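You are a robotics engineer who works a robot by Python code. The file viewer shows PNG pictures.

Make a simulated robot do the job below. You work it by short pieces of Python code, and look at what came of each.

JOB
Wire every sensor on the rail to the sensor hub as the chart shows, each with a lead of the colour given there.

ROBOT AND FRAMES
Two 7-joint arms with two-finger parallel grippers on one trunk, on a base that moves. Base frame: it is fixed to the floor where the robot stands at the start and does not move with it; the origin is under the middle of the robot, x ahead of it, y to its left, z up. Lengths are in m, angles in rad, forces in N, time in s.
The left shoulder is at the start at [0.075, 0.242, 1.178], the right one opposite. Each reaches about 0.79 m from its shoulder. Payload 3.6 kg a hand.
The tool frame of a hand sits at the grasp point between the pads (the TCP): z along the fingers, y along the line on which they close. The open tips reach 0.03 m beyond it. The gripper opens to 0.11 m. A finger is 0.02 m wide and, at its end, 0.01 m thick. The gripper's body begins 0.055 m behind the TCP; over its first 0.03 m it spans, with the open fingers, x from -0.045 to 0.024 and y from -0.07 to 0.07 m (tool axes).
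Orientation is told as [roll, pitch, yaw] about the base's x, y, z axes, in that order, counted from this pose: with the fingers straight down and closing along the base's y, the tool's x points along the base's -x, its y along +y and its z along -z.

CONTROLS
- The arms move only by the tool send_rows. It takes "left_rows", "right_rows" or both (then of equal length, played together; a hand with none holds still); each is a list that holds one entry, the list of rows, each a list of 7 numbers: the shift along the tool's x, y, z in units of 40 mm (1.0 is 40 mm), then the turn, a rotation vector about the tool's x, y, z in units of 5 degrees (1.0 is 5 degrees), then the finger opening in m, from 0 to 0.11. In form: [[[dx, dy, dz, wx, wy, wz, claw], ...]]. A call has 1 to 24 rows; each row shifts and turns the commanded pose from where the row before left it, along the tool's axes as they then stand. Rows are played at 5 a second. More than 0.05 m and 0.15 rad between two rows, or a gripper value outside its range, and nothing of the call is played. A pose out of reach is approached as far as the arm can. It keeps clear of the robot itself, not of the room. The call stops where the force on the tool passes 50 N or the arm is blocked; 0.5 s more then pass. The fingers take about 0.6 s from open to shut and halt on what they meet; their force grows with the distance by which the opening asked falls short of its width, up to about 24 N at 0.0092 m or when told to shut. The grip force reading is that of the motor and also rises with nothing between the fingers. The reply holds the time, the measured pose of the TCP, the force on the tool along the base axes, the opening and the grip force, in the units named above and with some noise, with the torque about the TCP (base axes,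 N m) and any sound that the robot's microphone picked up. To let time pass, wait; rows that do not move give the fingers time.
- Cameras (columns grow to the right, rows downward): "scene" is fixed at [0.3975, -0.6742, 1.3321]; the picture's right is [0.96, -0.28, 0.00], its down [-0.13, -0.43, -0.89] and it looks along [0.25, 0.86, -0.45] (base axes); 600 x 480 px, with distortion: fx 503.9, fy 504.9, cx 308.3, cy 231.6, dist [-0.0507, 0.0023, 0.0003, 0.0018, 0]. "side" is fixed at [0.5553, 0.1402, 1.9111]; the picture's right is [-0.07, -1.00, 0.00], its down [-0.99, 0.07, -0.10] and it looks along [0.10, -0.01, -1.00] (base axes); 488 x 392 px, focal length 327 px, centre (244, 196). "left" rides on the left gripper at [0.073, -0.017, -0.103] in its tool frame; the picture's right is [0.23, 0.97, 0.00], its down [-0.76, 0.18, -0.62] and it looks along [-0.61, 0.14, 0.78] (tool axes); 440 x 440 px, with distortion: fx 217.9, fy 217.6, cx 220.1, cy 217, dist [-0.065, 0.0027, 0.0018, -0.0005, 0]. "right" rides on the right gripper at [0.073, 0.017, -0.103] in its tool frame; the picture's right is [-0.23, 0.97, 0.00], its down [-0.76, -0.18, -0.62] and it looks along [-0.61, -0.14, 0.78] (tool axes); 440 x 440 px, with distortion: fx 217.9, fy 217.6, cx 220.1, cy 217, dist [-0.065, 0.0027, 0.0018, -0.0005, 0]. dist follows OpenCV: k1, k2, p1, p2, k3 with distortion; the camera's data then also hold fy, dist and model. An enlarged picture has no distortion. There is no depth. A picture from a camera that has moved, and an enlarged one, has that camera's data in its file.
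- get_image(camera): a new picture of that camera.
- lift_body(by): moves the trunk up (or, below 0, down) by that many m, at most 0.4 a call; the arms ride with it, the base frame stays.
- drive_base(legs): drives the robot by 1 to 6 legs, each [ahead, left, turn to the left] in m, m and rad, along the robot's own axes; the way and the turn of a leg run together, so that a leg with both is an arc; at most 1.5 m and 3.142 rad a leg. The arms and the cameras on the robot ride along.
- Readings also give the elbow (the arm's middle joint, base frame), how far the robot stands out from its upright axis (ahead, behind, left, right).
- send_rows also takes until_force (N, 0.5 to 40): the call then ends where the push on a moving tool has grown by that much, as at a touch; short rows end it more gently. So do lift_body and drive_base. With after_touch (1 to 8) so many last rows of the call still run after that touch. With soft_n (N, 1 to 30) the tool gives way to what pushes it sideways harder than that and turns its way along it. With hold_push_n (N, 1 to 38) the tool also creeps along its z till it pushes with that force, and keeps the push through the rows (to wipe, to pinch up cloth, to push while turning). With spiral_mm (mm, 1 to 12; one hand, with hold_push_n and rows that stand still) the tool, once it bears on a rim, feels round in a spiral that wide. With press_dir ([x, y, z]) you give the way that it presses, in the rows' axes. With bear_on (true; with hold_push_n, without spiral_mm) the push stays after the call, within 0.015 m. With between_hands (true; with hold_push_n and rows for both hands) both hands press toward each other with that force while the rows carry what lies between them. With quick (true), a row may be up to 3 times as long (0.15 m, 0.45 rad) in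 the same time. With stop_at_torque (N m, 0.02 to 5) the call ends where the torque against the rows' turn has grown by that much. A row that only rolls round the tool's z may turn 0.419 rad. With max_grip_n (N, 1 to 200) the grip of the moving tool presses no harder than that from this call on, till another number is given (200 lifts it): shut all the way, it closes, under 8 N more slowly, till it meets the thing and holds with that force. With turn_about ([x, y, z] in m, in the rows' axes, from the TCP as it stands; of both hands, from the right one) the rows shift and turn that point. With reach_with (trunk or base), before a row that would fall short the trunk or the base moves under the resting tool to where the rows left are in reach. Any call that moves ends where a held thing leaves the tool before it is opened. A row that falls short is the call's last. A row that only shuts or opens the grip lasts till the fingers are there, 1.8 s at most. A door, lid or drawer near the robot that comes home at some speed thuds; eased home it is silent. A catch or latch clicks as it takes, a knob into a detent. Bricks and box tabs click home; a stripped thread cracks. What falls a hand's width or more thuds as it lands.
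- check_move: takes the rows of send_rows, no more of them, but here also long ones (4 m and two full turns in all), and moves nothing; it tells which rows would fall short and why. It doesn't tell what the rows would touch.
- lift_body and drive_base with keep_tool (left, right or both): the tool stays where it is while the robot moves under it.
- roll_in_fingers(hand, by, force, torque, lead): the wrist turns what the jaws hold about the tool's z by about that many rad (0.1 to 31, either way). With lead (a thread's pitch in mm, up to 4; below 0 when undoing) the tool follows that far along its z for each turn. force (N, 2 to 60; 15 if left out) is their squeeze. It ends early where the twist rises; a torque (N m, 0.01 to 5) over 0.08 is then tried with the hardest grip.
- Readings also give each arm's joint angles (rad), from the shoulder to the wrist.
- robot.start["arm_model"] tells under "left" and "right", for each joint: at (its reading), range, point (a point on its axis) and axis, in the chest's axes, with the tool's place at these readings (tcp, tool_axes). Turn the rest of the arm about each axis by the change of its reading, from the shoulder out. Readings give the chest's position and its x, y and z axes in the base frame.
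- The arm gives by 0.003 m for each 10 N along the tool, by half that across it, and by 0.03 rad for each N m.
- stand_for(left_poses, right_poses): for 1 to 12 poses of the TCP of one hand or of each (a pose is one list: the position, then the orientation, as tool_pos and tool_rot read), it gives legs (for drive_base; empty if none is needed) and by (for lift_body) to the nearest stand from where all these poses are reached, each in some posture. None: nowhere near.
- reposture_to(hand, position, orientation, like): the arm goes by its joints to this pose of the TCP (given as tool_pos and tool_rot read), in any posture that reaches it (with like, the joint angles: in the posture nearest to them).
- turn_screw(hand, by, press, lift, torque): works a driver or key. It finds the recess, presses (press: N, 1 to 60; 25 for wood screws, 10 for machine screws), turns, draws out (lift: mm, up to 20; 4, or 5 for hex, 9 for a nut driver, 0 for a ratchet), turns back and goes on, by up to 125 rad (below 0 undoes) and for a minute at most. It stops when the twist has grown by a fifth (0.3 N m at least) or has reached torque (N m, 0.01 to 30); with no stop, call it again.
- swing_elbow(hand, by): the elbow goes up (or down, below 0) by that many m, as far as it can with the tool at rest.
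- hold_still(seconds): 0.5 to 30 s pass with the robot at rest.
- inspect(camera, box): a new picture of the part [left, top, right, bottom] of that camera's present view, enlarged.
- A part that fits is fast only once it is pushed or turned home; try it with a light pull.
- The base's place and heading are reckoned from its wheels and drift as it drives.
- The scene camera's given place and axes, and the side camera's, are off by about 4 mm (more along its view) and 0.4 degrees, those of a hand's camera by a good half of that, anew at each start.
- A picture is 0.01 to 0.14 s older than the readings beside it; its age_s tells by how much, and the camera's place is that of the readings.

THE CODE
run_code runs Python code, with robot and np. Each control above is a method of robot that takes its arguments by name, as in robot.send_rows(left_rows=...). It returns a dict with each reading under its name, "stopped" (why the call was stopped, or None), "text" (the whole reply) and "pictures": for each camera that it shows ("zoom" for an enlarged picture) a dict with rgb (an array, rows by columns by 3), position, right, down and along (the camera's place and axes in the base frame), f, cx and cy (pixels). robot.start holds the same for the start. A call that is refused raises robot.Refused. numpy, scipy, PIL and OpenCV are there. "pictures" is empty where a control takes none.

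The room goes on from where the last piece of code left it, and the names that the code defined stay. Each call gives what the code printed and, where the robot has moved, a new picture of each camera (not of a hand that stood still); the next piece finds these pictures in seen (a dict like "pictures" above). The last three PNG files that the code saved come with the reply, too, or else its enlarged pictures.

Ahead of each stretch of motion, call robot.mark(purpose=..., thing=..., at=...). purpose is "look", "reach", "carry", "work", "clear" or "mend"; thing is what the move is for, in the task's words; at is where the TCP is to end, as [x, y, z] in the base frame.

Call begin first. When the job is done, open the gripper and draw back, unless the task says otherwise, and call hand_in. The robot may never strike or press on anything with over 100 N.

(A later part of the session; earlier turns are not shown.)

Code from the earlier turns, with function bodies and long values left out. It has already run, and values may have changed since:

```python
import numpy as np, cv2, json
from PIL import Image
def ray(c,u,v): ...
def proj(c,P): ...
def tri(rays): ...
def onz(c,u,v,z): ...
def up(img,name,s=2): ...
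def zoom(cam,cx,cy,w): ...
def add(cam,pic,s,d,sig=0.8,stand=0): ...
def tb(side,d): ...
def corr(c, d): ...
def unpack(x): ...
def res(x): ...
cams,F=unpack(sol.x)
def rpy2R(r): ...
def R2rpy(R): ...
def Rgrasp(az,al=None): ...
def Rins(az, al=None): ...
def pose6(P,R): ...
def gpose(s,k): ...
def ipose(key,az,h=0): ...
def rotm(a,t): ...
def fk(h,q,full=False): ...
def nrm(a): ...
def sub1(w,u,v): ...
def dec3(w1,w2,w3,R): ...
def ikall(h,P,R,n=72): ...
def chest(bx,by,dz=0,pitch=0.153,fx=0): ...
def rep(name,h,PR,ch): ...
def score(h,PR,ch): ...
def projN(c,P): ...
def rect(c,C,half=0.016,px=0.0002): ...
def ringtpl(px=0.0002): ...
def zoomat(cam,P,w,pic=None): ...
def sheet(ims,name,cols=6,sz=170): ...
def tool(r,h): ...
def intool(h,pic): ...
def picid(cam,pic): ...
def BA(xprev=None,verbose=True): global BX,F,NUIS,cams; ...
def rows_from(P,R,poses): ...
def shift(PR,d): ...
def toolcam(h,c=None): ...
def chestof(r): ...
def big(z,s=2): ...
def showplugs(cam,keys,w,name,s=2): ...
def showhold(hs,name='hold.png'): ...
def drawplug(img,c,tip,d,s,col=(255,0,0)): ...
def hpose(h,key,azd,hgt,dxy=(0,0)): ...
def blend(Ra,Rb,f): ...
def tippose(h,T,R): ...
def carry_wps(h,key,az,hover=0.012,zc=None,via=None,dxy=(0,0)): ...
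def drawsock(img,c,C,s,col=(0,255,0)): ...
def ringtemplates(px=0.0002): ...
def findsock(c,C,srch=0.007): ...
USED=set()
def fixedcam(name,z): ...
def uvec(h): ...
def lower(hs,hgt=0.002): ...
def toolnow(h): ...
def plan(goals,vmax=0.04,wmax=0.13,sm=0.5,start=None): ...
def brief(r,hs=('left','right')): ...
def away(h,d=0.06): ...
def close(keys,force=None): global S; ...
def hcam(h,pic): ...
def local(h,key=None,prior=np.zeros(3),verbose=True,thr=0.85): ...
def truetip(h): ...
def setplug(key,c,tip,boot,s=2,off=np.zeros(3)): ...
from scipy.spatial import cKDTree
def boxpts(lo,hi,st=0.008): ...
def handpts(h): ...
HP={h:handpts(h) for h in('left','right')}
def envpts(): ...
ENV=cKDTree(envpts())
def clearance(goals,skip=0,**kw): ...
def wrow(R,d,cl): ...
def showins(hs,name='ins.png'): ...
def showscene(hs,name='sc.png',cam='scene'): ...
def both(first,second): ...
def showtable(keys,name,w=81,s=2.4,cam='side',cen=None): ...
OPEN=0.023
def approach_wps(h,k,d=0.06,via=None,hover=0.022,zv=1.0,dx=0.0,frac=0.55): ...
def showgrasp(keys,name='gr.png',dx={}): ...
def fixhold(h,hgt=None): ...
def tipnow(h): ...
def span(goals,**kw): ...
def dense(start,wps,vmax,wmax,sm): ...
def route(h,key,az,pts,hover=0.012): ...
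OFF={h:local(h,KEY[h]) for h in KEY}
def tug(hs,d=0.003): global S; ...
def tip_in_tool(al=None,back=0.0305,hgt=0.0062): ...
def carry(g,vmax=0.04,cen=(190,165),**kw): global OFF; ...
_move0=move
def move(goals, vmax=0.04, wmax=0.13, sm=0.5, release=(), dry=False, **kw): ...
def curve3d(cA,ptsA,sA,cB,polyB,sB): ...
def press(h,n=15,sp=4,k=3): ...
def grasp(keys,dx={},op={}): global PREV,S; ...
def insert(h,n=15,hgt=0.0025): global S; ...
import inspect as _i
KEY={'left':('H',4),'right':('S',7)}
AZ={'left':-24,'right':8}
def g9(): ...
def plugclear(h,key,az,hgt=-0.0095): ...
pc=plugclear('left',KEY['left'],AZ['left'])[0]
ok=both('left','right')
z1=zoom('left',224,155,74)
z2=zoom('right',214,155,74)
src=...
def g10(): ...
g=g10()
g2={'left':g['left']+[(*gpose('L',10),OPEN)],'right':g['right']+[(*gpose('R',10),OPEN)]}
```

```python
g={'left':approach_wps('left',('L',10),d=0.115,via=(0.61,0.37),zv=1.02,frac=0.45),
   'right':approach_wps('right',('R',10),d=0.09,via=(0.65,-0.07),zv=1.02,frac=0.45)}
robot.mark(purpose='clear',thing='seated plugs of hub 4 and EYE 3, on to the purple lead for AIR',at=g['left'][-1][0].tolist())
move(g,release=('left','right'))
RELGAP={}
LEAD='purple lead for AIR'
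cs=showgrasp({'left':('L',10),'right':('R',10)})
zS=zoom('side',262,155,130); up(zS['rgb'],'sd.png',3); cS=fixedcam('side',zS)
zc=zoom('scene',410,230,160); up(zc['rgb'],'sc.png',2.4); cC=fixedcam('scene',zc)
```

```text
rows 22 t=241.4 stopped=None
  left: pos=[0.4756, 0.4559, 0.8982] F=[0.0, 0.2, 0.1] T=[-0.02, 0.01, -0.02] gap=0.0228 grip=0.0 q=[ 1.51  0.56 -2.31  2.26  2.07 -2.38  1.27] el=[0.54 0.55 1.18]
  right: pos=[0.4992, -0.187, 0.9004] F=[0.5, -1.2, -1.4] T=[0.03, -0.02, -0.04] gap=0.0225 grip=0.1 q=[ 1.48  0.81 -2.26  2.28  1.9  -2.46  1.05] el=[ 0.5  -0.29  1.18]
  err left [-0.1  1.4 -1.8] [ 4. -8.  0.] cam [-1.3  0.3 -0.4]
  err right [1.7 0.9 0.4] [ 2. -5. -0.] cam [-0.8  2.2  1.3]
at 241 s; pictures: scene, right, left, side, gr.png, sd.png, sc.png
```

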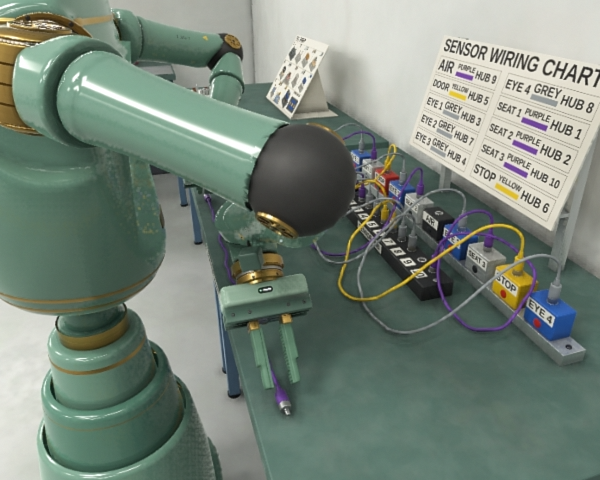

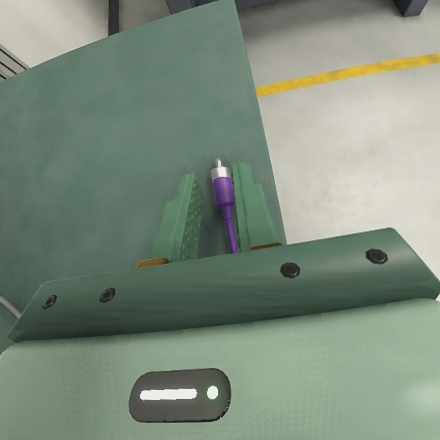

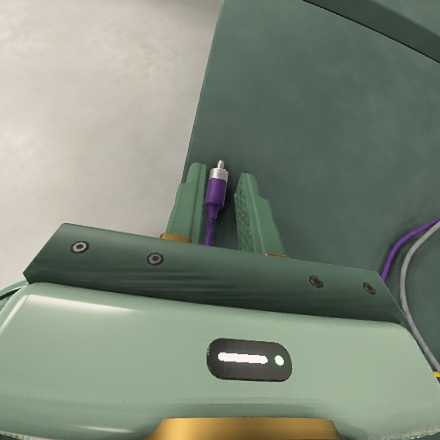

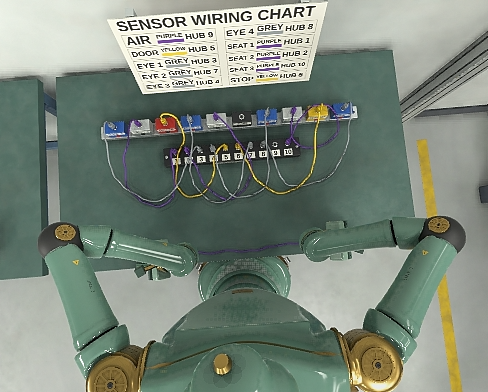

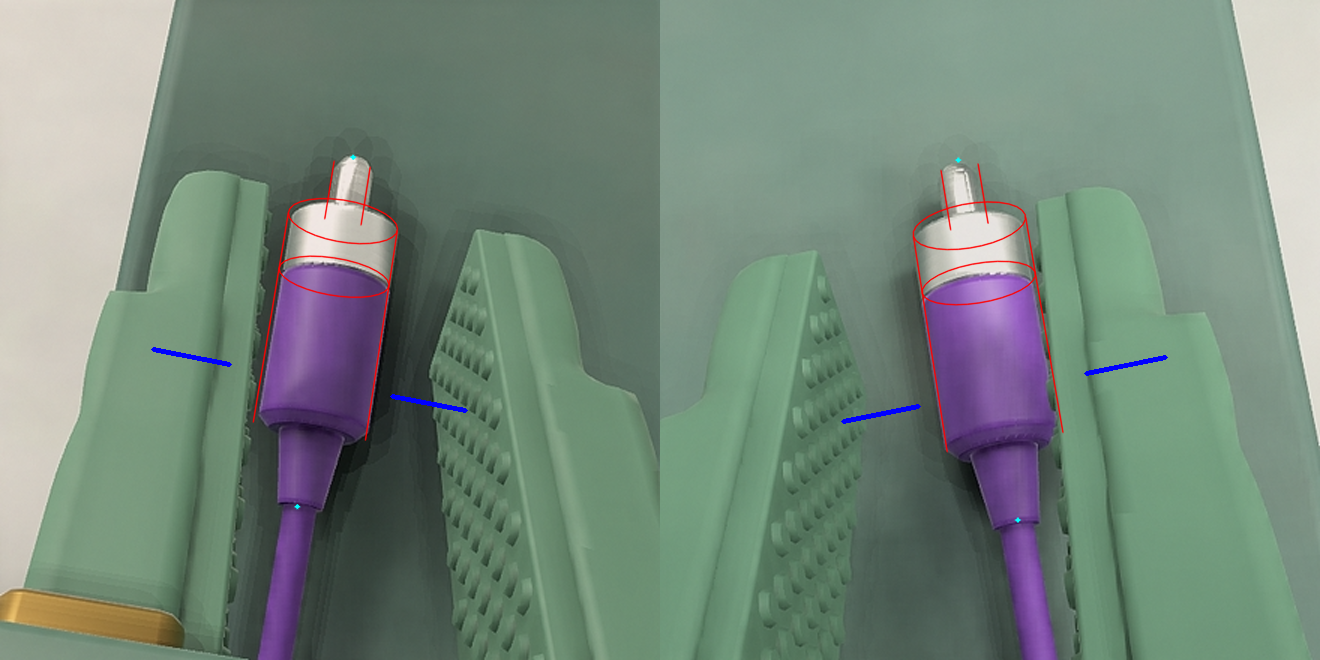

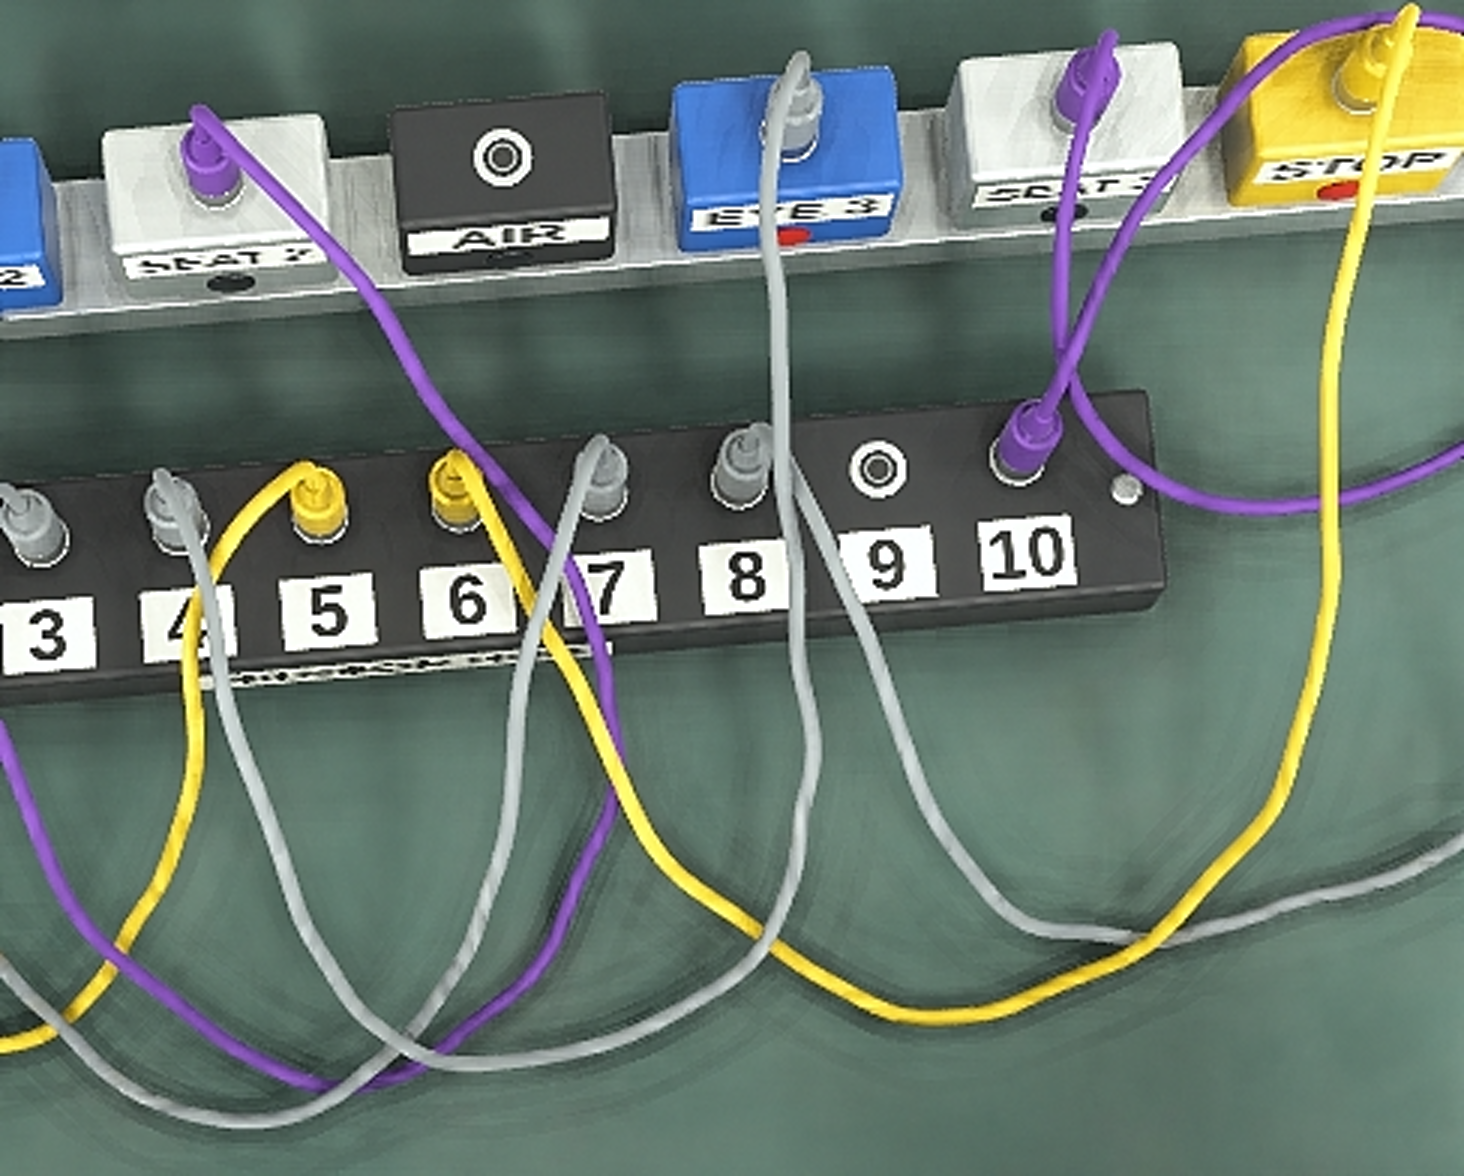

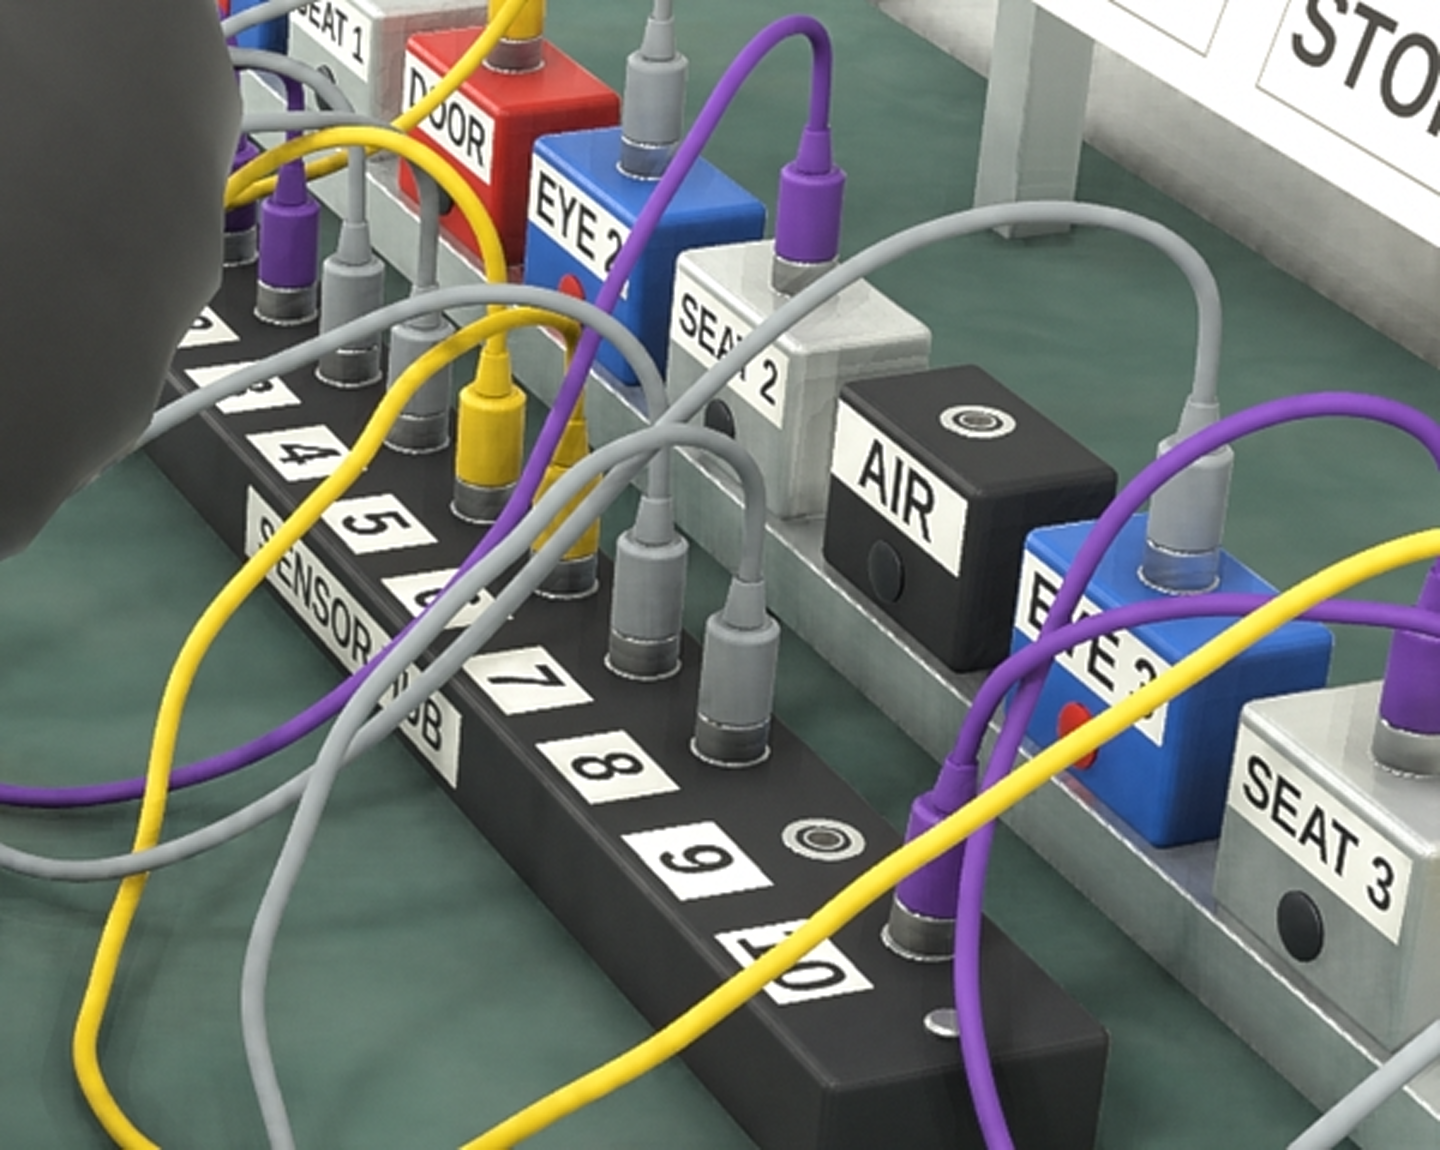

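```python
ok=grasp({'left':('L',10),'right':('R',10)}); print(ok)
KEY={'left':('S',6),'right':('H',9)}
def handgap(al,ar,hl,hr):
    Pl,Rl=hpose('left',KEY['left'],al,hl); Pr,Rr=hpose('right',KEY['right'],ar,hr)
    return int(cKDTree(HP['left']@Rl.T+Pl).query(HP['right']@Rr.T+Pr)[0].min()*1000)
for al in (-10,-15,-20,-25,-30):
    print(al,[(ar,min(handgap(al,ar,a,b) for a in (-0.0095,0.012,0.04) for b in (-0.0095,0.012,0.05))) for ar in (10,15,20,25)],plugclear('left',KEY['left'],al))
for ar in (10,15,20,25): print(ar,plugclear('right',KEY['right'],ar))
print('grey S7')
curve3d(cS,[(778,130),(768,220),(778,330),(780,450),(795,580),(810,740),(800,860)],3,cC,[(1205,400),(1208,300),(1170,235),(1070,208),(980,215),(880,250),(780,325),(690,410),(600,490),(520,585),(440,670),(350,745),(270,805),(180,850)],2.4)
print('grey H8')
curve3d(cS,[(765,432),(795,475),(830,545),(870,640),(905,750),(950,850)],3,cC,[(748,580),(758,500),(730,450),(670,432),(600,455),(540,520),(470,595),(390,665),(340,735),(300,830),(262,920),(252,1000),(270,1100)],2.4)
print('purple S5')
curve3d(cS,[(230,145),(290,205),(360,280),(410,370),(460,435),(520,510),(580,590)],3,cC,[(818,130),(820,50),(795,22),(750,55),(700,135),(640,235),(595,335),(555,430),(510,520),(440,600),(350,690),(260,750)],2.4)
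```

```text
rows 3 t=242.4 stopped=None
  left: pos=[0.4748, 0.4577, 0.8772] F=[-0.3, 0.8, 0.5] T=[-0.01, -0.01, 0.02] gap=0.0229 grip=0.1 q=[ 1.44  0.57 -2.3   2.21  2.   -2.37  1.22] el=[0.54 0.55 1.16]
  right: pos=[0.4974, -0.1904, 0.8779] F=[-0.1, 0.1, -0.2] T=[0.02, -0.01, -0.02] gap=0.0225 grip=0.0 q=[ 1.41  0.8  -2.25  2.21  1.82 -2.43  1.01] el=[ 0.5  -0.29  1.16]
  err left [-0.8  1.2 -0.2] [ 0.  3. -3.] cam [-0.9  1.5  1.3]
  err right [-0.2 -0.5 -0.1] [-5. -3. -1.] cam [-0.3 -0.4  0.2]
t=243.0 stopped=None
  left: pos=[0.4751, 0.4578, 0.8771] F=[1.3, 0.8, 1.6] T=[0.05, -0.01, 0.0] gap=0.0127 grip=24.1 q=[ 1.44  0.57 -2.3   2.21  2.   -2.37  1.22] el=[0.54 0.55 1.16]
  right: pos=[0.4975, -0.1902, 0.8777] F=[0.5, 0.0, 1.9] T=[-0.02, 0.05, -0.01] gap=0.0124 grip=23.4 q=[ 1.41  0.8  -2.25  2.21  1.82 -2.43  1.01] el=[ 0.5  -0.29  1.16]
left tip in tool [0.0152 0.0006 0.0465] dir [ 0.6689 -0.0023  0.7433]
right tip in tool [ 0.015  -0.0001  0.0476] dir [0.6652 0.0006 0.7466]
left hgt 6.9 axial shift -0.2 edge -23.3
right hgt 6.9 axial shift -0.5 edge -23.2
True
-10 [(10, 13), (15, 16), (20, 20), (25, 24)] ({}, np.float64(7.3))
-15 [(10, 11), (15, 15), (20, 20), (25, 25)] ({}, np.float64(6.9))
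-20 [(10, 9), (15, 15), (20, 21), (25, 28)] ({}, np.float64(6.9))
-25 [(10, 14), (15, 21), (20, 28), (25, 36)] ({}, np.float64(6.8))
-30 [(10, 23), (15, 30), (20, 37), (25, 44)] ({}, np.float64(6.9))
10 ({('H', 8): np.float64(13.0), ('H', 10): np.float64(9.0)}, np.float64(7.9))
15 ({('H', 8): np.float64(12.5), ('H', 10): np.float64(6.3)}, np.float64(7.7))
20 ({('H', 8): np.float64(12.4), ('H', 10): np.float64(4.0)}, np.float64(7.3))
25 ({('H', 8): np.float64(12.5), ('H', 10): np.float64(2.1)}, np.float64(7.2))
grey S7
[0.872 0.057 0.995] 0.5
[0.849 0.062 0.994] 0.1
[0.822 0.06  0.986] 0.3
[0.796 0.061 0.965] 0.6
[0.766 0.057 0.941] 0.6
[0.729 0.053 0.908] 0.6
[0.699 0.057 0.885] 0.1
grey H8
[0.808 0.062 0.94 ] 0.2
[0.791 0.056 0.956] 0.1
[0.771 0.049 0.961] 0.6
[0.747 0.039 0.949] 0.4
[0.72  0.03  0.933] 0.6
[0.696 0.017 0.908] 0.5
purple S5
[0.881 0.198 0.985] 0.4
[0.864 0.184 0.985] 0.3
[0.846 0.167 0.976] 0.5
[0.826 0.156 0.957] 0.1
[0.812 0.144 0.942] 0.4
[0.795 0.129 0.923] 0.1
[0.775 0.114 0.908] 0.4
at 243 s; pictures: scene, right, left, side, hold.png
```

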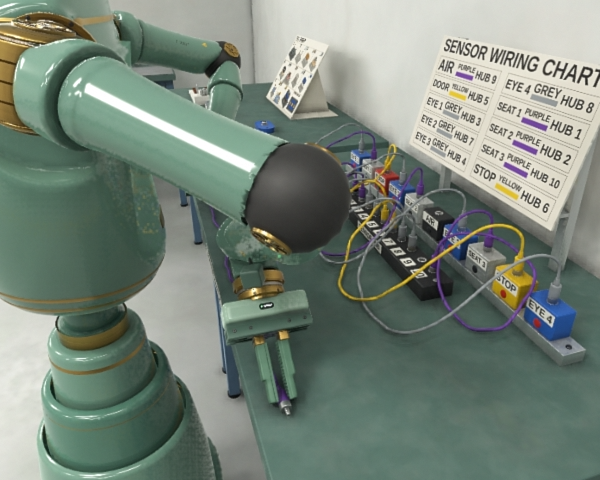

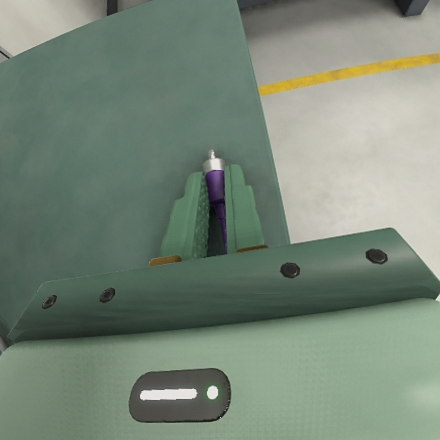

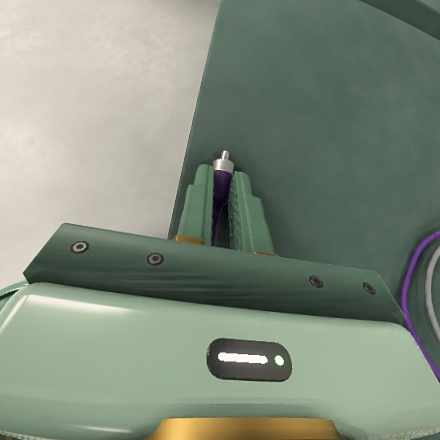

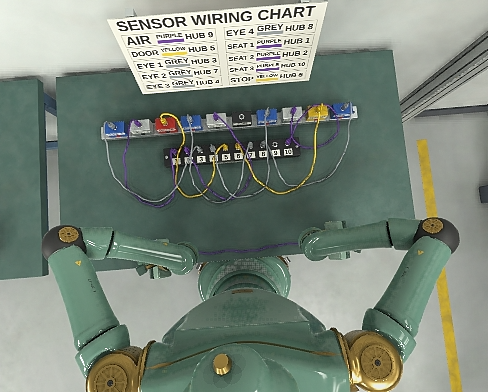

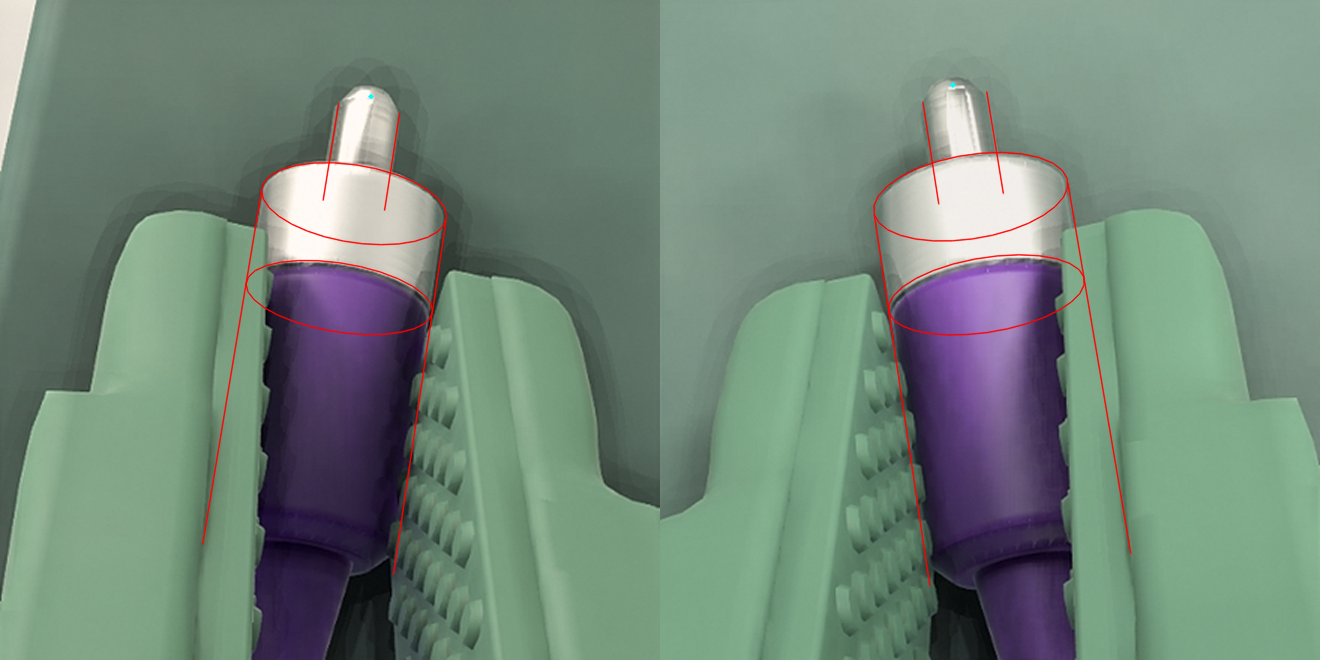

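```python
AZ={'left':-8,'right':14}
TL,TR=tipnow('left'),tipnow('right')
def g10():
    return {'left':route('left',KEY['left'],AZ['left'],[(TL+[0.006,-0.012,0.035],0.03),((0.535,0.44,0.905),0.3),((0.585,0.37,0.917),0.65),((0.625,0.30,0.935),0.9),((0.675,0.235,0.97),1,0.6)])[:-1],
       'right':route('right',KEY['right'],AZ['right'],[(TR+[0.006,0.015,0.035],0.03),((0.56,-0.16,0.905),0.3),((0.615,-0.08,0.922),0.7),((0.675,-0.02,0.948),1),((0.745,0.005,0.952),1),((0.795,0.021,0.942),1),((0.809,0.025,0.915),1,0.7)])}
g=g10()
clearance(g,vmax=0.04); span(g,vmax=0.04); move(g,dry=True)
```

```text
hands [231, 224, 227, 233, 241, 250, 261, 273, 284, 294, 284, 273, 262, 250, 235, 218, 200, 183, 163, 139, 128, 126]
left env [209, 206, 200, 195, 192, 190, 190, 193, 190, 184, 178, 173, 168, 163, 159, 156, 153, 150, 145, 142, 141, 140]
left plugs [243, 238, 229, 221, 214, 208, 205, 205, 206, 208, 210, 203, 195, 189, 183, 177, 172, 167, 159, 149, 143, 140]
left table [15, 34, 40, 44, 48, 52, 56, 59, 63, 66, 70, 74, 77, 80, 84, 88, 92, 98, 107, 120, 131, 136]
right env [201, 196, 188, 183, 181, 182, 182, 173, 164, 156, 149, 142, 135, 130, 126, 123, 108, 92, 82, 63, 40, 28]
right plugs [242, 236, 226, 217, 209, 206, 207, 210, 208, 197, 187, 176, 165, 154, 145, 134, 112, 84, 56, 26, 11, 12]
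right table [18, 37, 43, 47, 53, 58, 62, 67, 73, 77, 81, 86, 92, 98, 104, 111, 115, 117, 112, 93, 70, 58]
span0 0.64 [0.627, 0.603, 0.581, 0.56, 0.539, 0.519, 0.501, 0.483, 0.466, 0.45, 0.434, 0.418, 0.403, 0.386, 0.368, 0.349, 0.332, 0.316, 0.299, 0.279, 0.266, 0.261]
22 every row is in reach
at 243 s; pictures: scene, side
```

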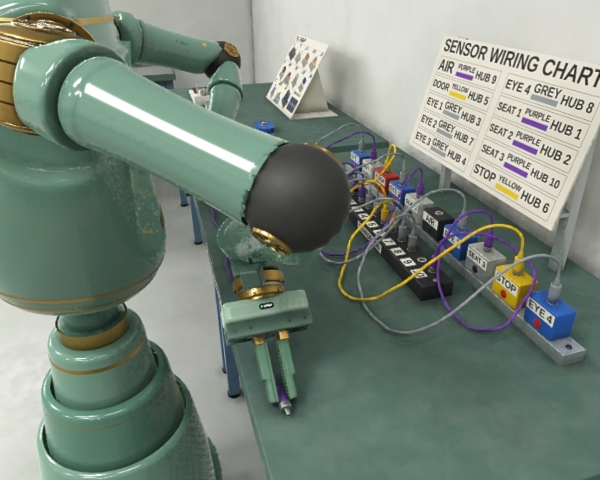

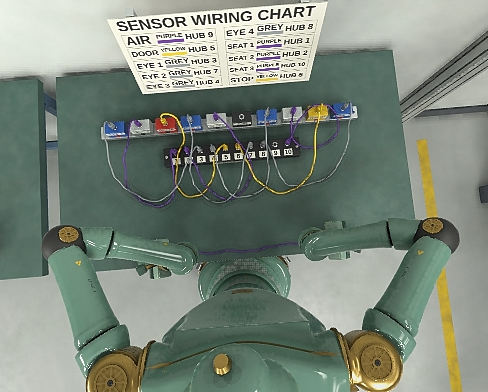

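```python
g=g10()
robot.mark(purpose='carry',thing='purple lead for AIR to hub 9',at=g['right'][-1][0].tolist())
move(g,vmax=0.04)
OFF['right']=local('right',KEY['right'])
showins(['right']); showscene(['right'])
z=zoom('side',245,170,190); up(z['rgb'],'sd.png',2)
```

```text
rows 22 t=247.9 stopped=None
  left: pos=[0.6566, 0.2394, 1.0161] F=[-0.3, 0.2, 0.1] T=[0.01, -0.02, 0.01] gap=0.0127 grip=24.0 q=[ 1.4   0.57 -1.62  2.29  1.15 -1.92  2.2 ] el=[0.54 0.55 1.16]
  right: pos=[0.7924, 0.0227, 0.9379] F=[-0.2, 0.1, 0.2] T=[0.0, -0.03, -0.03] gap=0.0123 grip=24.3 q=[ 1.23  0.66 -1.51  1.75  0.87 -1.19  1.43] el=[ 0.52 -0.25  1.13]
  err left [1.4 1.6 1.5] [-8. -0.  4.] cam [-0.8  1.8  0.3]
  err right [1.  1.7 1. ] [ 2. -1. -1.] cam [0.  1.9 0.8]
right [(('H', 9), 0.97)] 
   off [-0.5  0.5 -0.8  0.1  0.1 -0. ] +- [0.9 0.1 0.6] res 0.1 true tip-socket [ 0.3  2.3 12.1]
at 248 s; pictures: scene, right, left, side, ins.png, sc.png, sd.png
```

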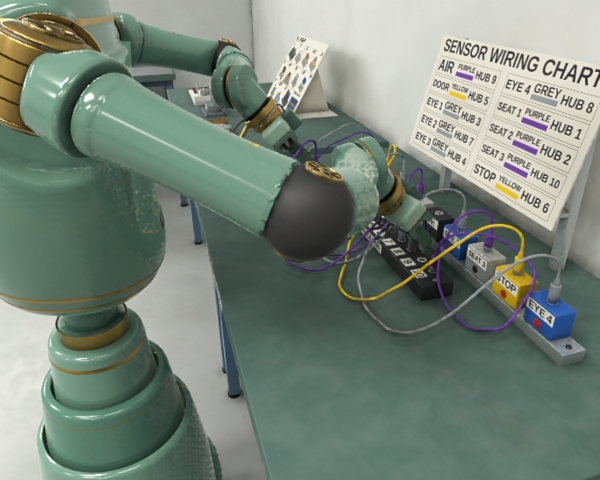

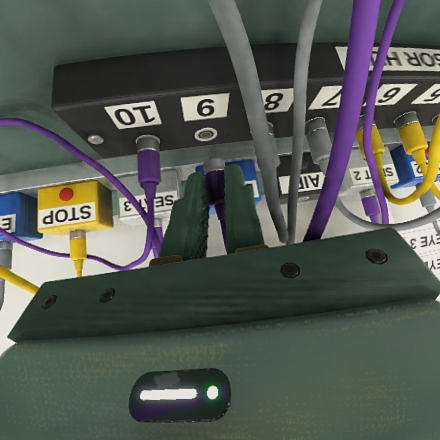

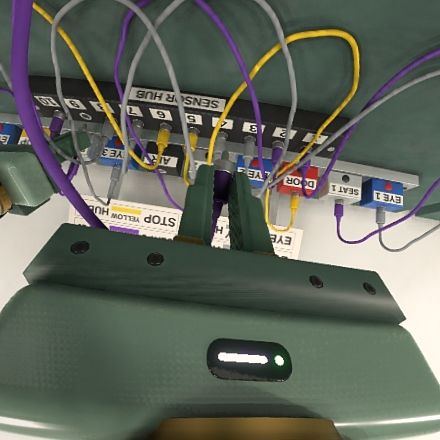

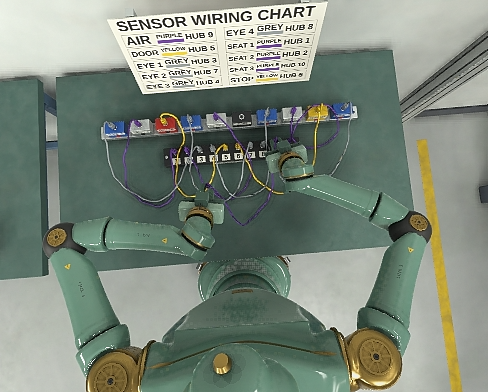

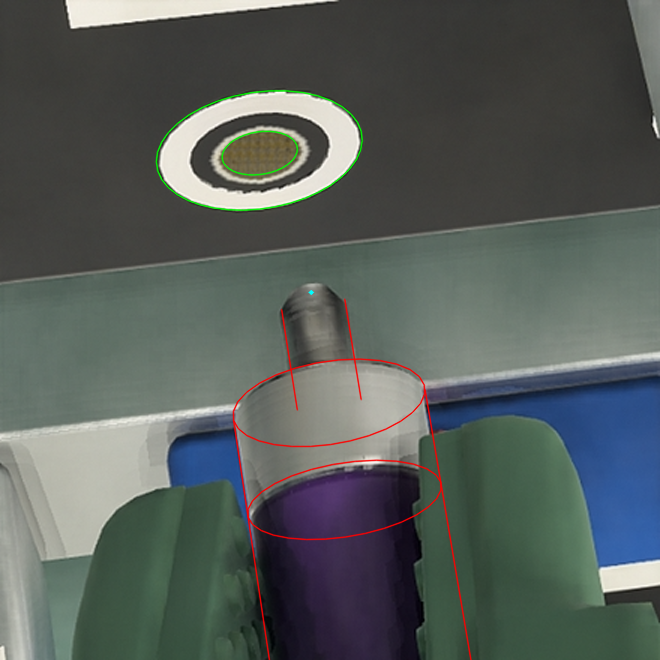

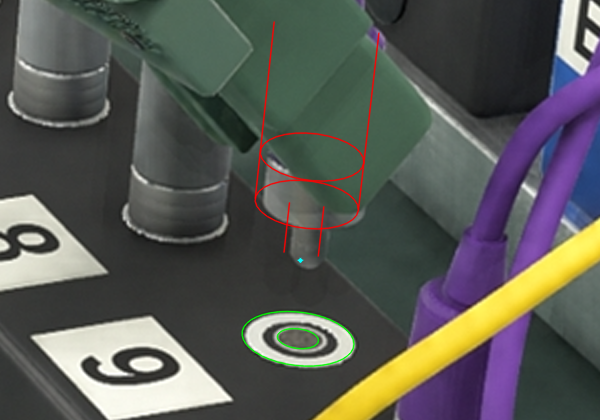

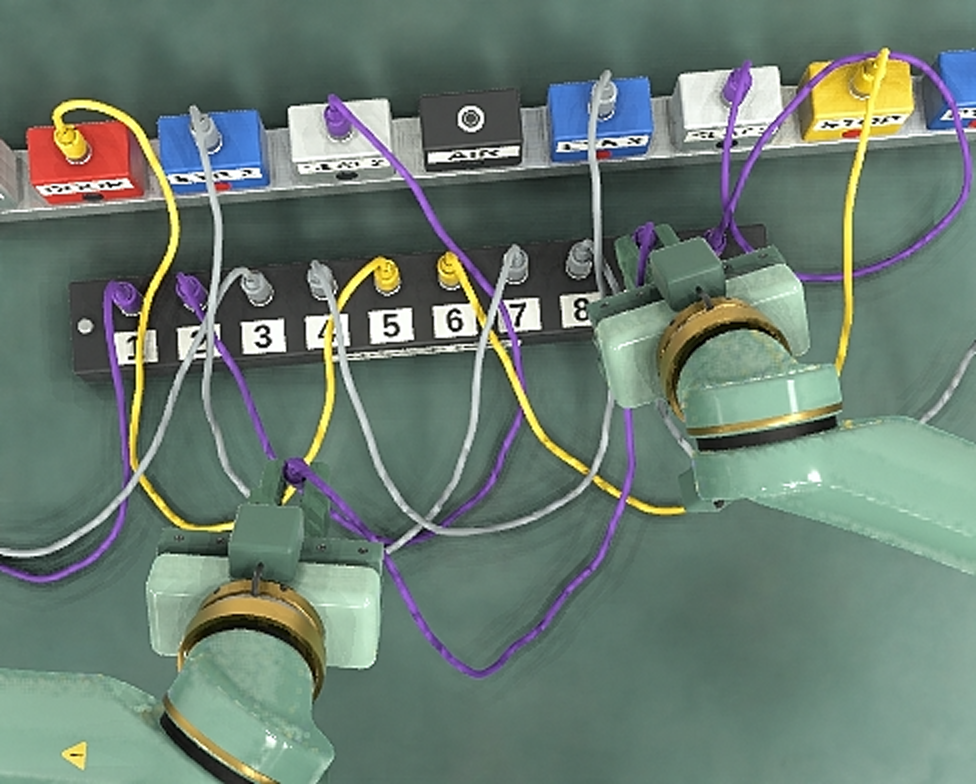

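```python
OFF['right']=local('right',KEY['right'],np.array([0.0006,0.0005,-0.0014]))
ok=insert('right'); print(ok)
if ok: tug(['right'])
z=zoom('right',214,155,74); up(z['rgb'],'b.png',1.5)
z=zoomat('scene',F[('H',9)]+[0,0,0.005],100); up(z['rgb'],'a.png',1.5)
```

```text
right [(('H', 9), 0.96)] 
   off [ 0.5  0.6 -1.5  0.   0.  -0. ] +- [0.9 0.1 0.5] res 0.0 true tip-socket [ 1.4  2.4 11.4]
rows 2 t=249.0 stopped=None
  right: pos=[0.7912, 0.0199, 0.9285] F=[-0.9, -1.1, -0.9] T=[0.01, 0.0, 0.01] gap=0.0123 grip=23.8 q=[ 1.22  0.66 -1.51  1.74  0.85 -1.17  1.42] el=[ 0.52 -0.25  1.12]
  err right [ 0.4 -0.5 -0.5] [ 0.  3. -2.] cam [ 1.   0.4 -0.2]
right [(('H', 9), 0.91)] 
   off [ 0.9  0.6 -0.8  0.  -0.  -0. ] +- [0.9 0.1 0.5] res 0.1 true tip-socket [ 0.8 -0.4  2.8]
t=252.7 stopped=stopped in row 3 (right hand): it sank and bears again, or is held from two sides; the commanded pose is now the measured one
  right: pos=[0.789, 0.0204, 0.9163] F=[-2.2, -1.0, 0.2] T=[0.01, 0.13, 0.03] gap=0.0123 grip=24.4 q=[ 1.17  0.66 -1.51  1.73  0.75 -1.12  1.44] el=[ 0.51 -0.25  1.12]
  the right tool went since the first touch: [-0.0012, -0.0005, -0.0069]
  heard: snap
   right tip-socket [ 0.4  0.6 -8.5]
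True
t=253.3 stopped=None
  right: pos=[0.7893, 0.0204, 0.9164] F=[-3.8, 0.6, -5.6] T=[-0.05, 0.2, 0.01] gap=0.0123 grip=24.1 q=[ 1.17  0.66 -1.5   1.73  0.77 -1.12  1.43] el=[ 0.51 -0.25  1.12]
  rose right [0.3 0.  0.1]
at 253 s; pictures: scene, right, side, b.png, a.png
```

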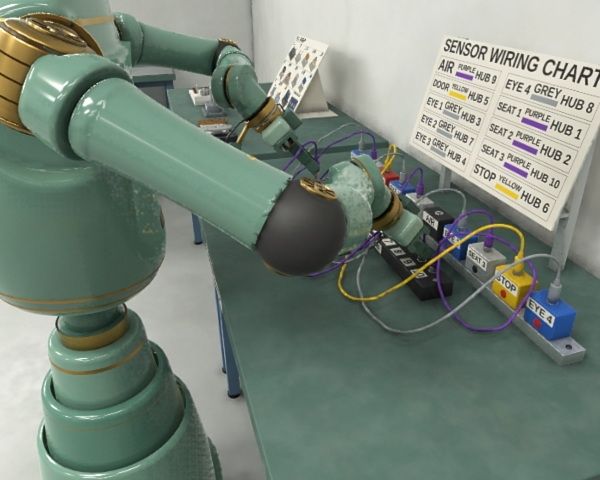

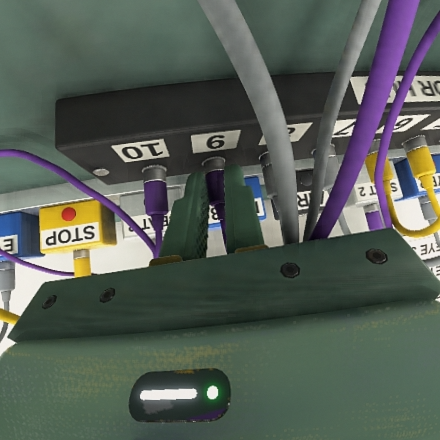

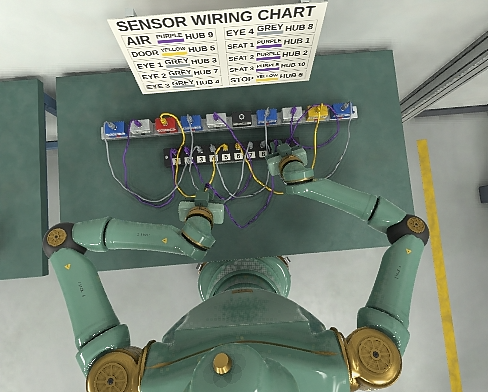

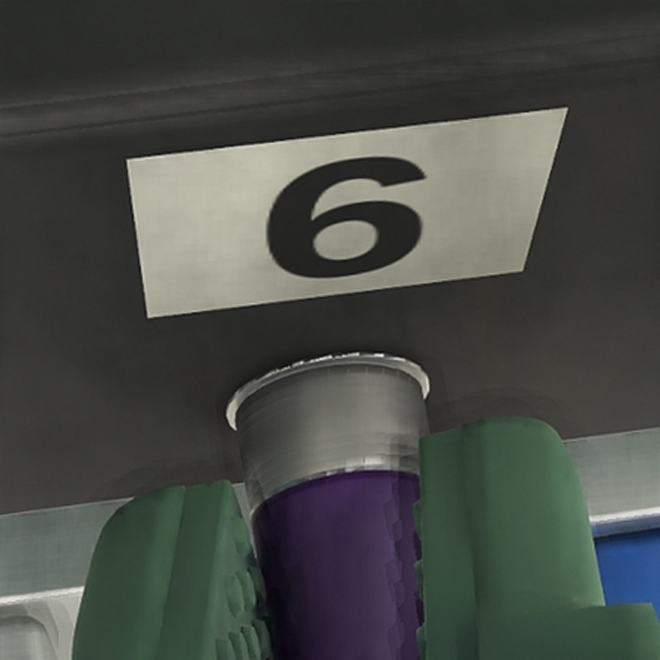

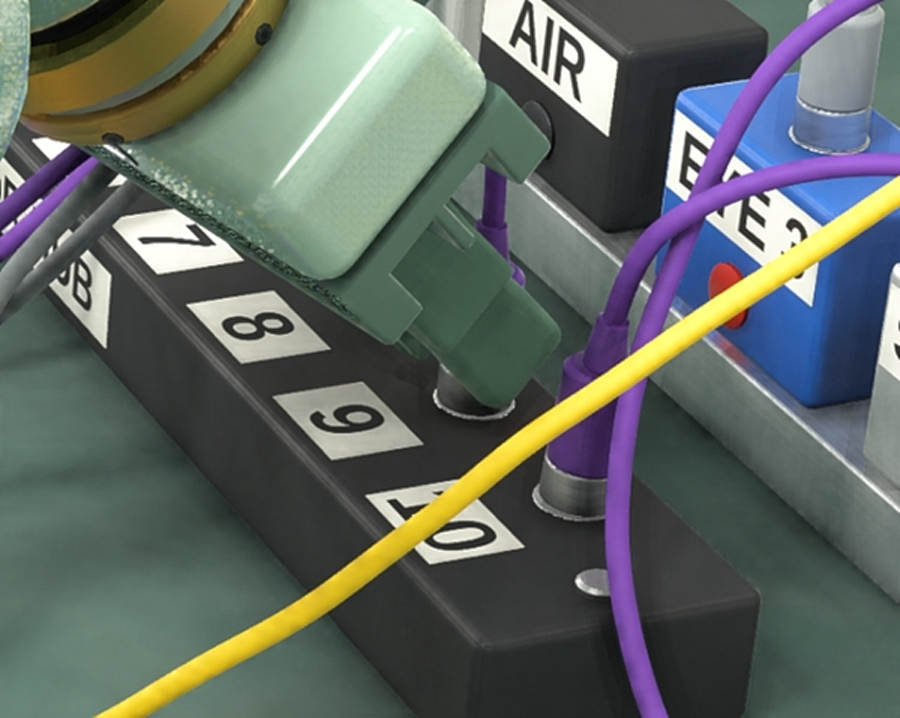

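```python
RELGAP={'right':0.020}
def g11():
    a=away('right',0.10)
    return {'left':route('left',KEY['left'],AZ['left'],[((0.74,0.185,0.995),1),((0.825,0.14,0.995),1),((0.887,0.129,0.962),1)]),
            'right':[(*a,0.022),(np.array([0.65,-0.08,1.05]),a[1],0.045),(np.array([0.58,-0.20,1.07]),a[1],0.07)]}
g=g11()
clearance(g,vmax=0.035); move(g,vmax=0.035,release=('right',),dry=True)
```

```text
hands [113, 81, 65, 61, 75, 96, 129, 173, 218, 255, 284, 297]
left env [136, 132, 132, 131, 131, 126, 110, 92, 73, 54, 37, 28]
left plugs [134, 124, 116, 107, 97, 91, 89, 79, 63, 54, 47, 45]
left table [140, 148, 155, 160, 161, 161, 159, 150, 137, 120, 102, 94]
right env [22, 47, 73, 98, 121, 146, 172, 193, 214, 237, 256, 266]
right plugs [3, 30, 62, 91, 120, 149, 178, 202, 228, 256, 278, 289]
right table [52, 77, 101, 121, 138, 154, 169, 176, 181, 186, 190, 191]
13 right hand would fall short: row 9, 10, 11, 12 (row 9: joint 4 at its end (1 is at the shoulder); short by 0.009 m and 0.0 rad; the last pose is in reach with the trunk moved by 0.05 m; with reach_with the robot looks for a place from which the rows are in reach)
at 253 s; pictures: scene, side
```

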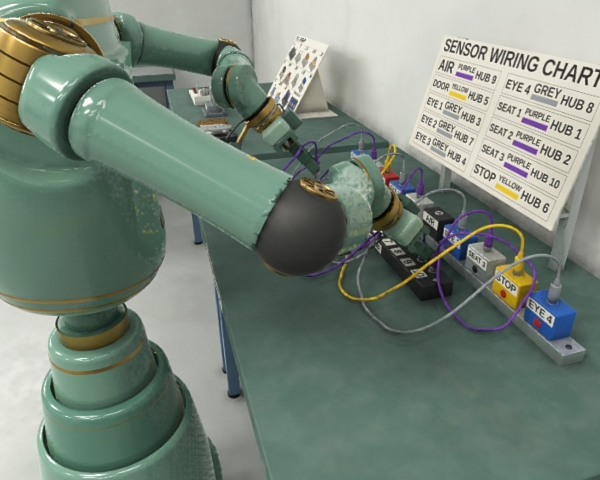

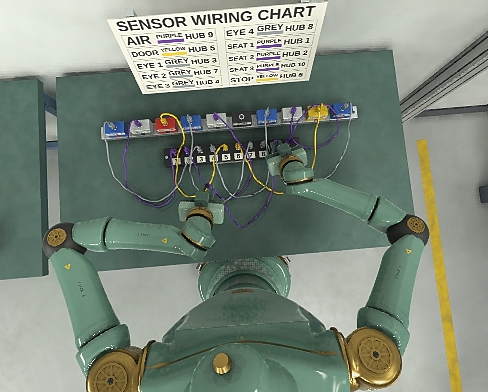

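```python
def g11():
    a=away('right',0.10); Rr=Rins(np.radians(0),np.radians(25))
    return {'left':route('left',KEY['left'],AZ['left'],[((0.74,0.19,0.995),1),((0.825,0.143,0.995),1),((0.887,0.129,0.962),1)]),
            'right':[(*a,0.022),(np.array([0.675,-0.09,1.04]),blend(a[1],Rr,0.5),0.045),(np.array([0.64,-0.22,1.05]),Rr,0.07)]}
g=g11()
clearance(g,vmax=0.035); move(g,vmax=0.035,release=('right',),dry=True)
```

```text
hands [114, 83, 67, 64, 75, 93, 114, 146, 183, 220, 248, 261]
left env [136, 132, 131, 131, 131, 125, 109, 91, 72, 54, 37, 28]
left plugs [134, 124, 115, 107, 96, 91, 88, 78, 62, 53, 47, 45]
left table [140, 148, 156, 160, 161, 161, 158, 150, 137, 120, 102, 94]
right env [21, 45, 70, 92, 111, 132, 151, 166, 183, 203, 221, 230]
right plugs [3, 28, 58, 84, 108, 131, 153, 174, 198, 223, 243, 246]
right table [51, 75, 99, 117, 132, 145, 157, 162, 164, 166, 168, 169]
13 every row is in reach
at 253 s; pictures: scene, side
```

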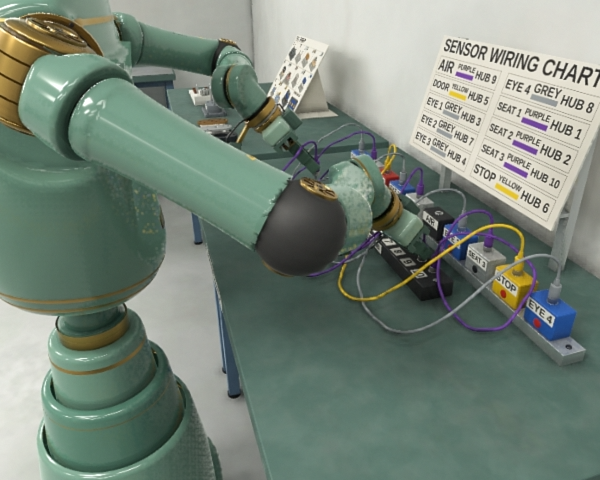

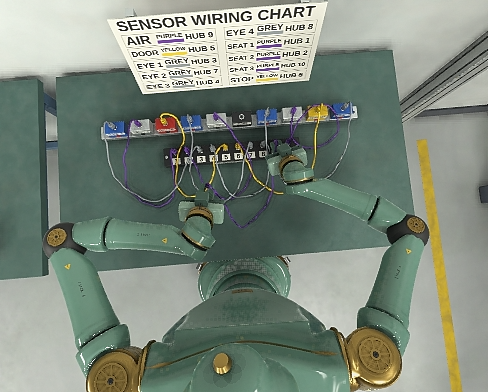

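```python
g=g11()
robot.mark(purpose='carry',thing='purple lead to the AIR sensor, the other hand drawing back from hub 9',at=g['left'][-1][0].tolist())
move(g,vmax=0.035,release=('right',))
OFF['left']=local('left',KEY['left'])
showins(['left']); showscene(['left'])
z=zoom('side',245,160,190); up(z['rgb'],'sd.png',2)
```

```text
rows 13 t=257.6 stopped=None
  left: pos=[0.8761, 0.1301, 0.9713] F=[-0.6, 0.1, -0.3] T=[0.0, -0.02, 0.03] gap=0.0127 grip=24.0 q=[ 1.38  0.02 -1.52  1.03  1.   -1.22  1.43] el=[0.58 0.38 1.16]
  right: pos=[0.6382, -0.2204, 1.0509] F=[-0.4, -0.1, 0.1] T=[-0.01, 0.01, 0.02] gap=0.0726 grip=0.0 q=[ 1.36  1.52 -1.33  2.25  1.61 -1.42  1.21] el=[ 0.32 -0.39  1.24]
  err left [-1.  -0.1 -1.1] [-4.  2. -2.] cam [-1.7  2.   0.2]
  err right [-1.8 -0.4  0.9] [  4. -11.  -1.] cam [-1.1  0.1  1.3]
left [(('S', 6), 0.97)] 
   off [-0.2  0.8 -0.4  0.1  0.   0. ] +- [0.9 0.1 0.5] res 0.1 true tip-socket [-1.5  0.9 10.8]
at 258 s; pictures: scene, right, left, side, ins.png, sc.png, sd.png
```

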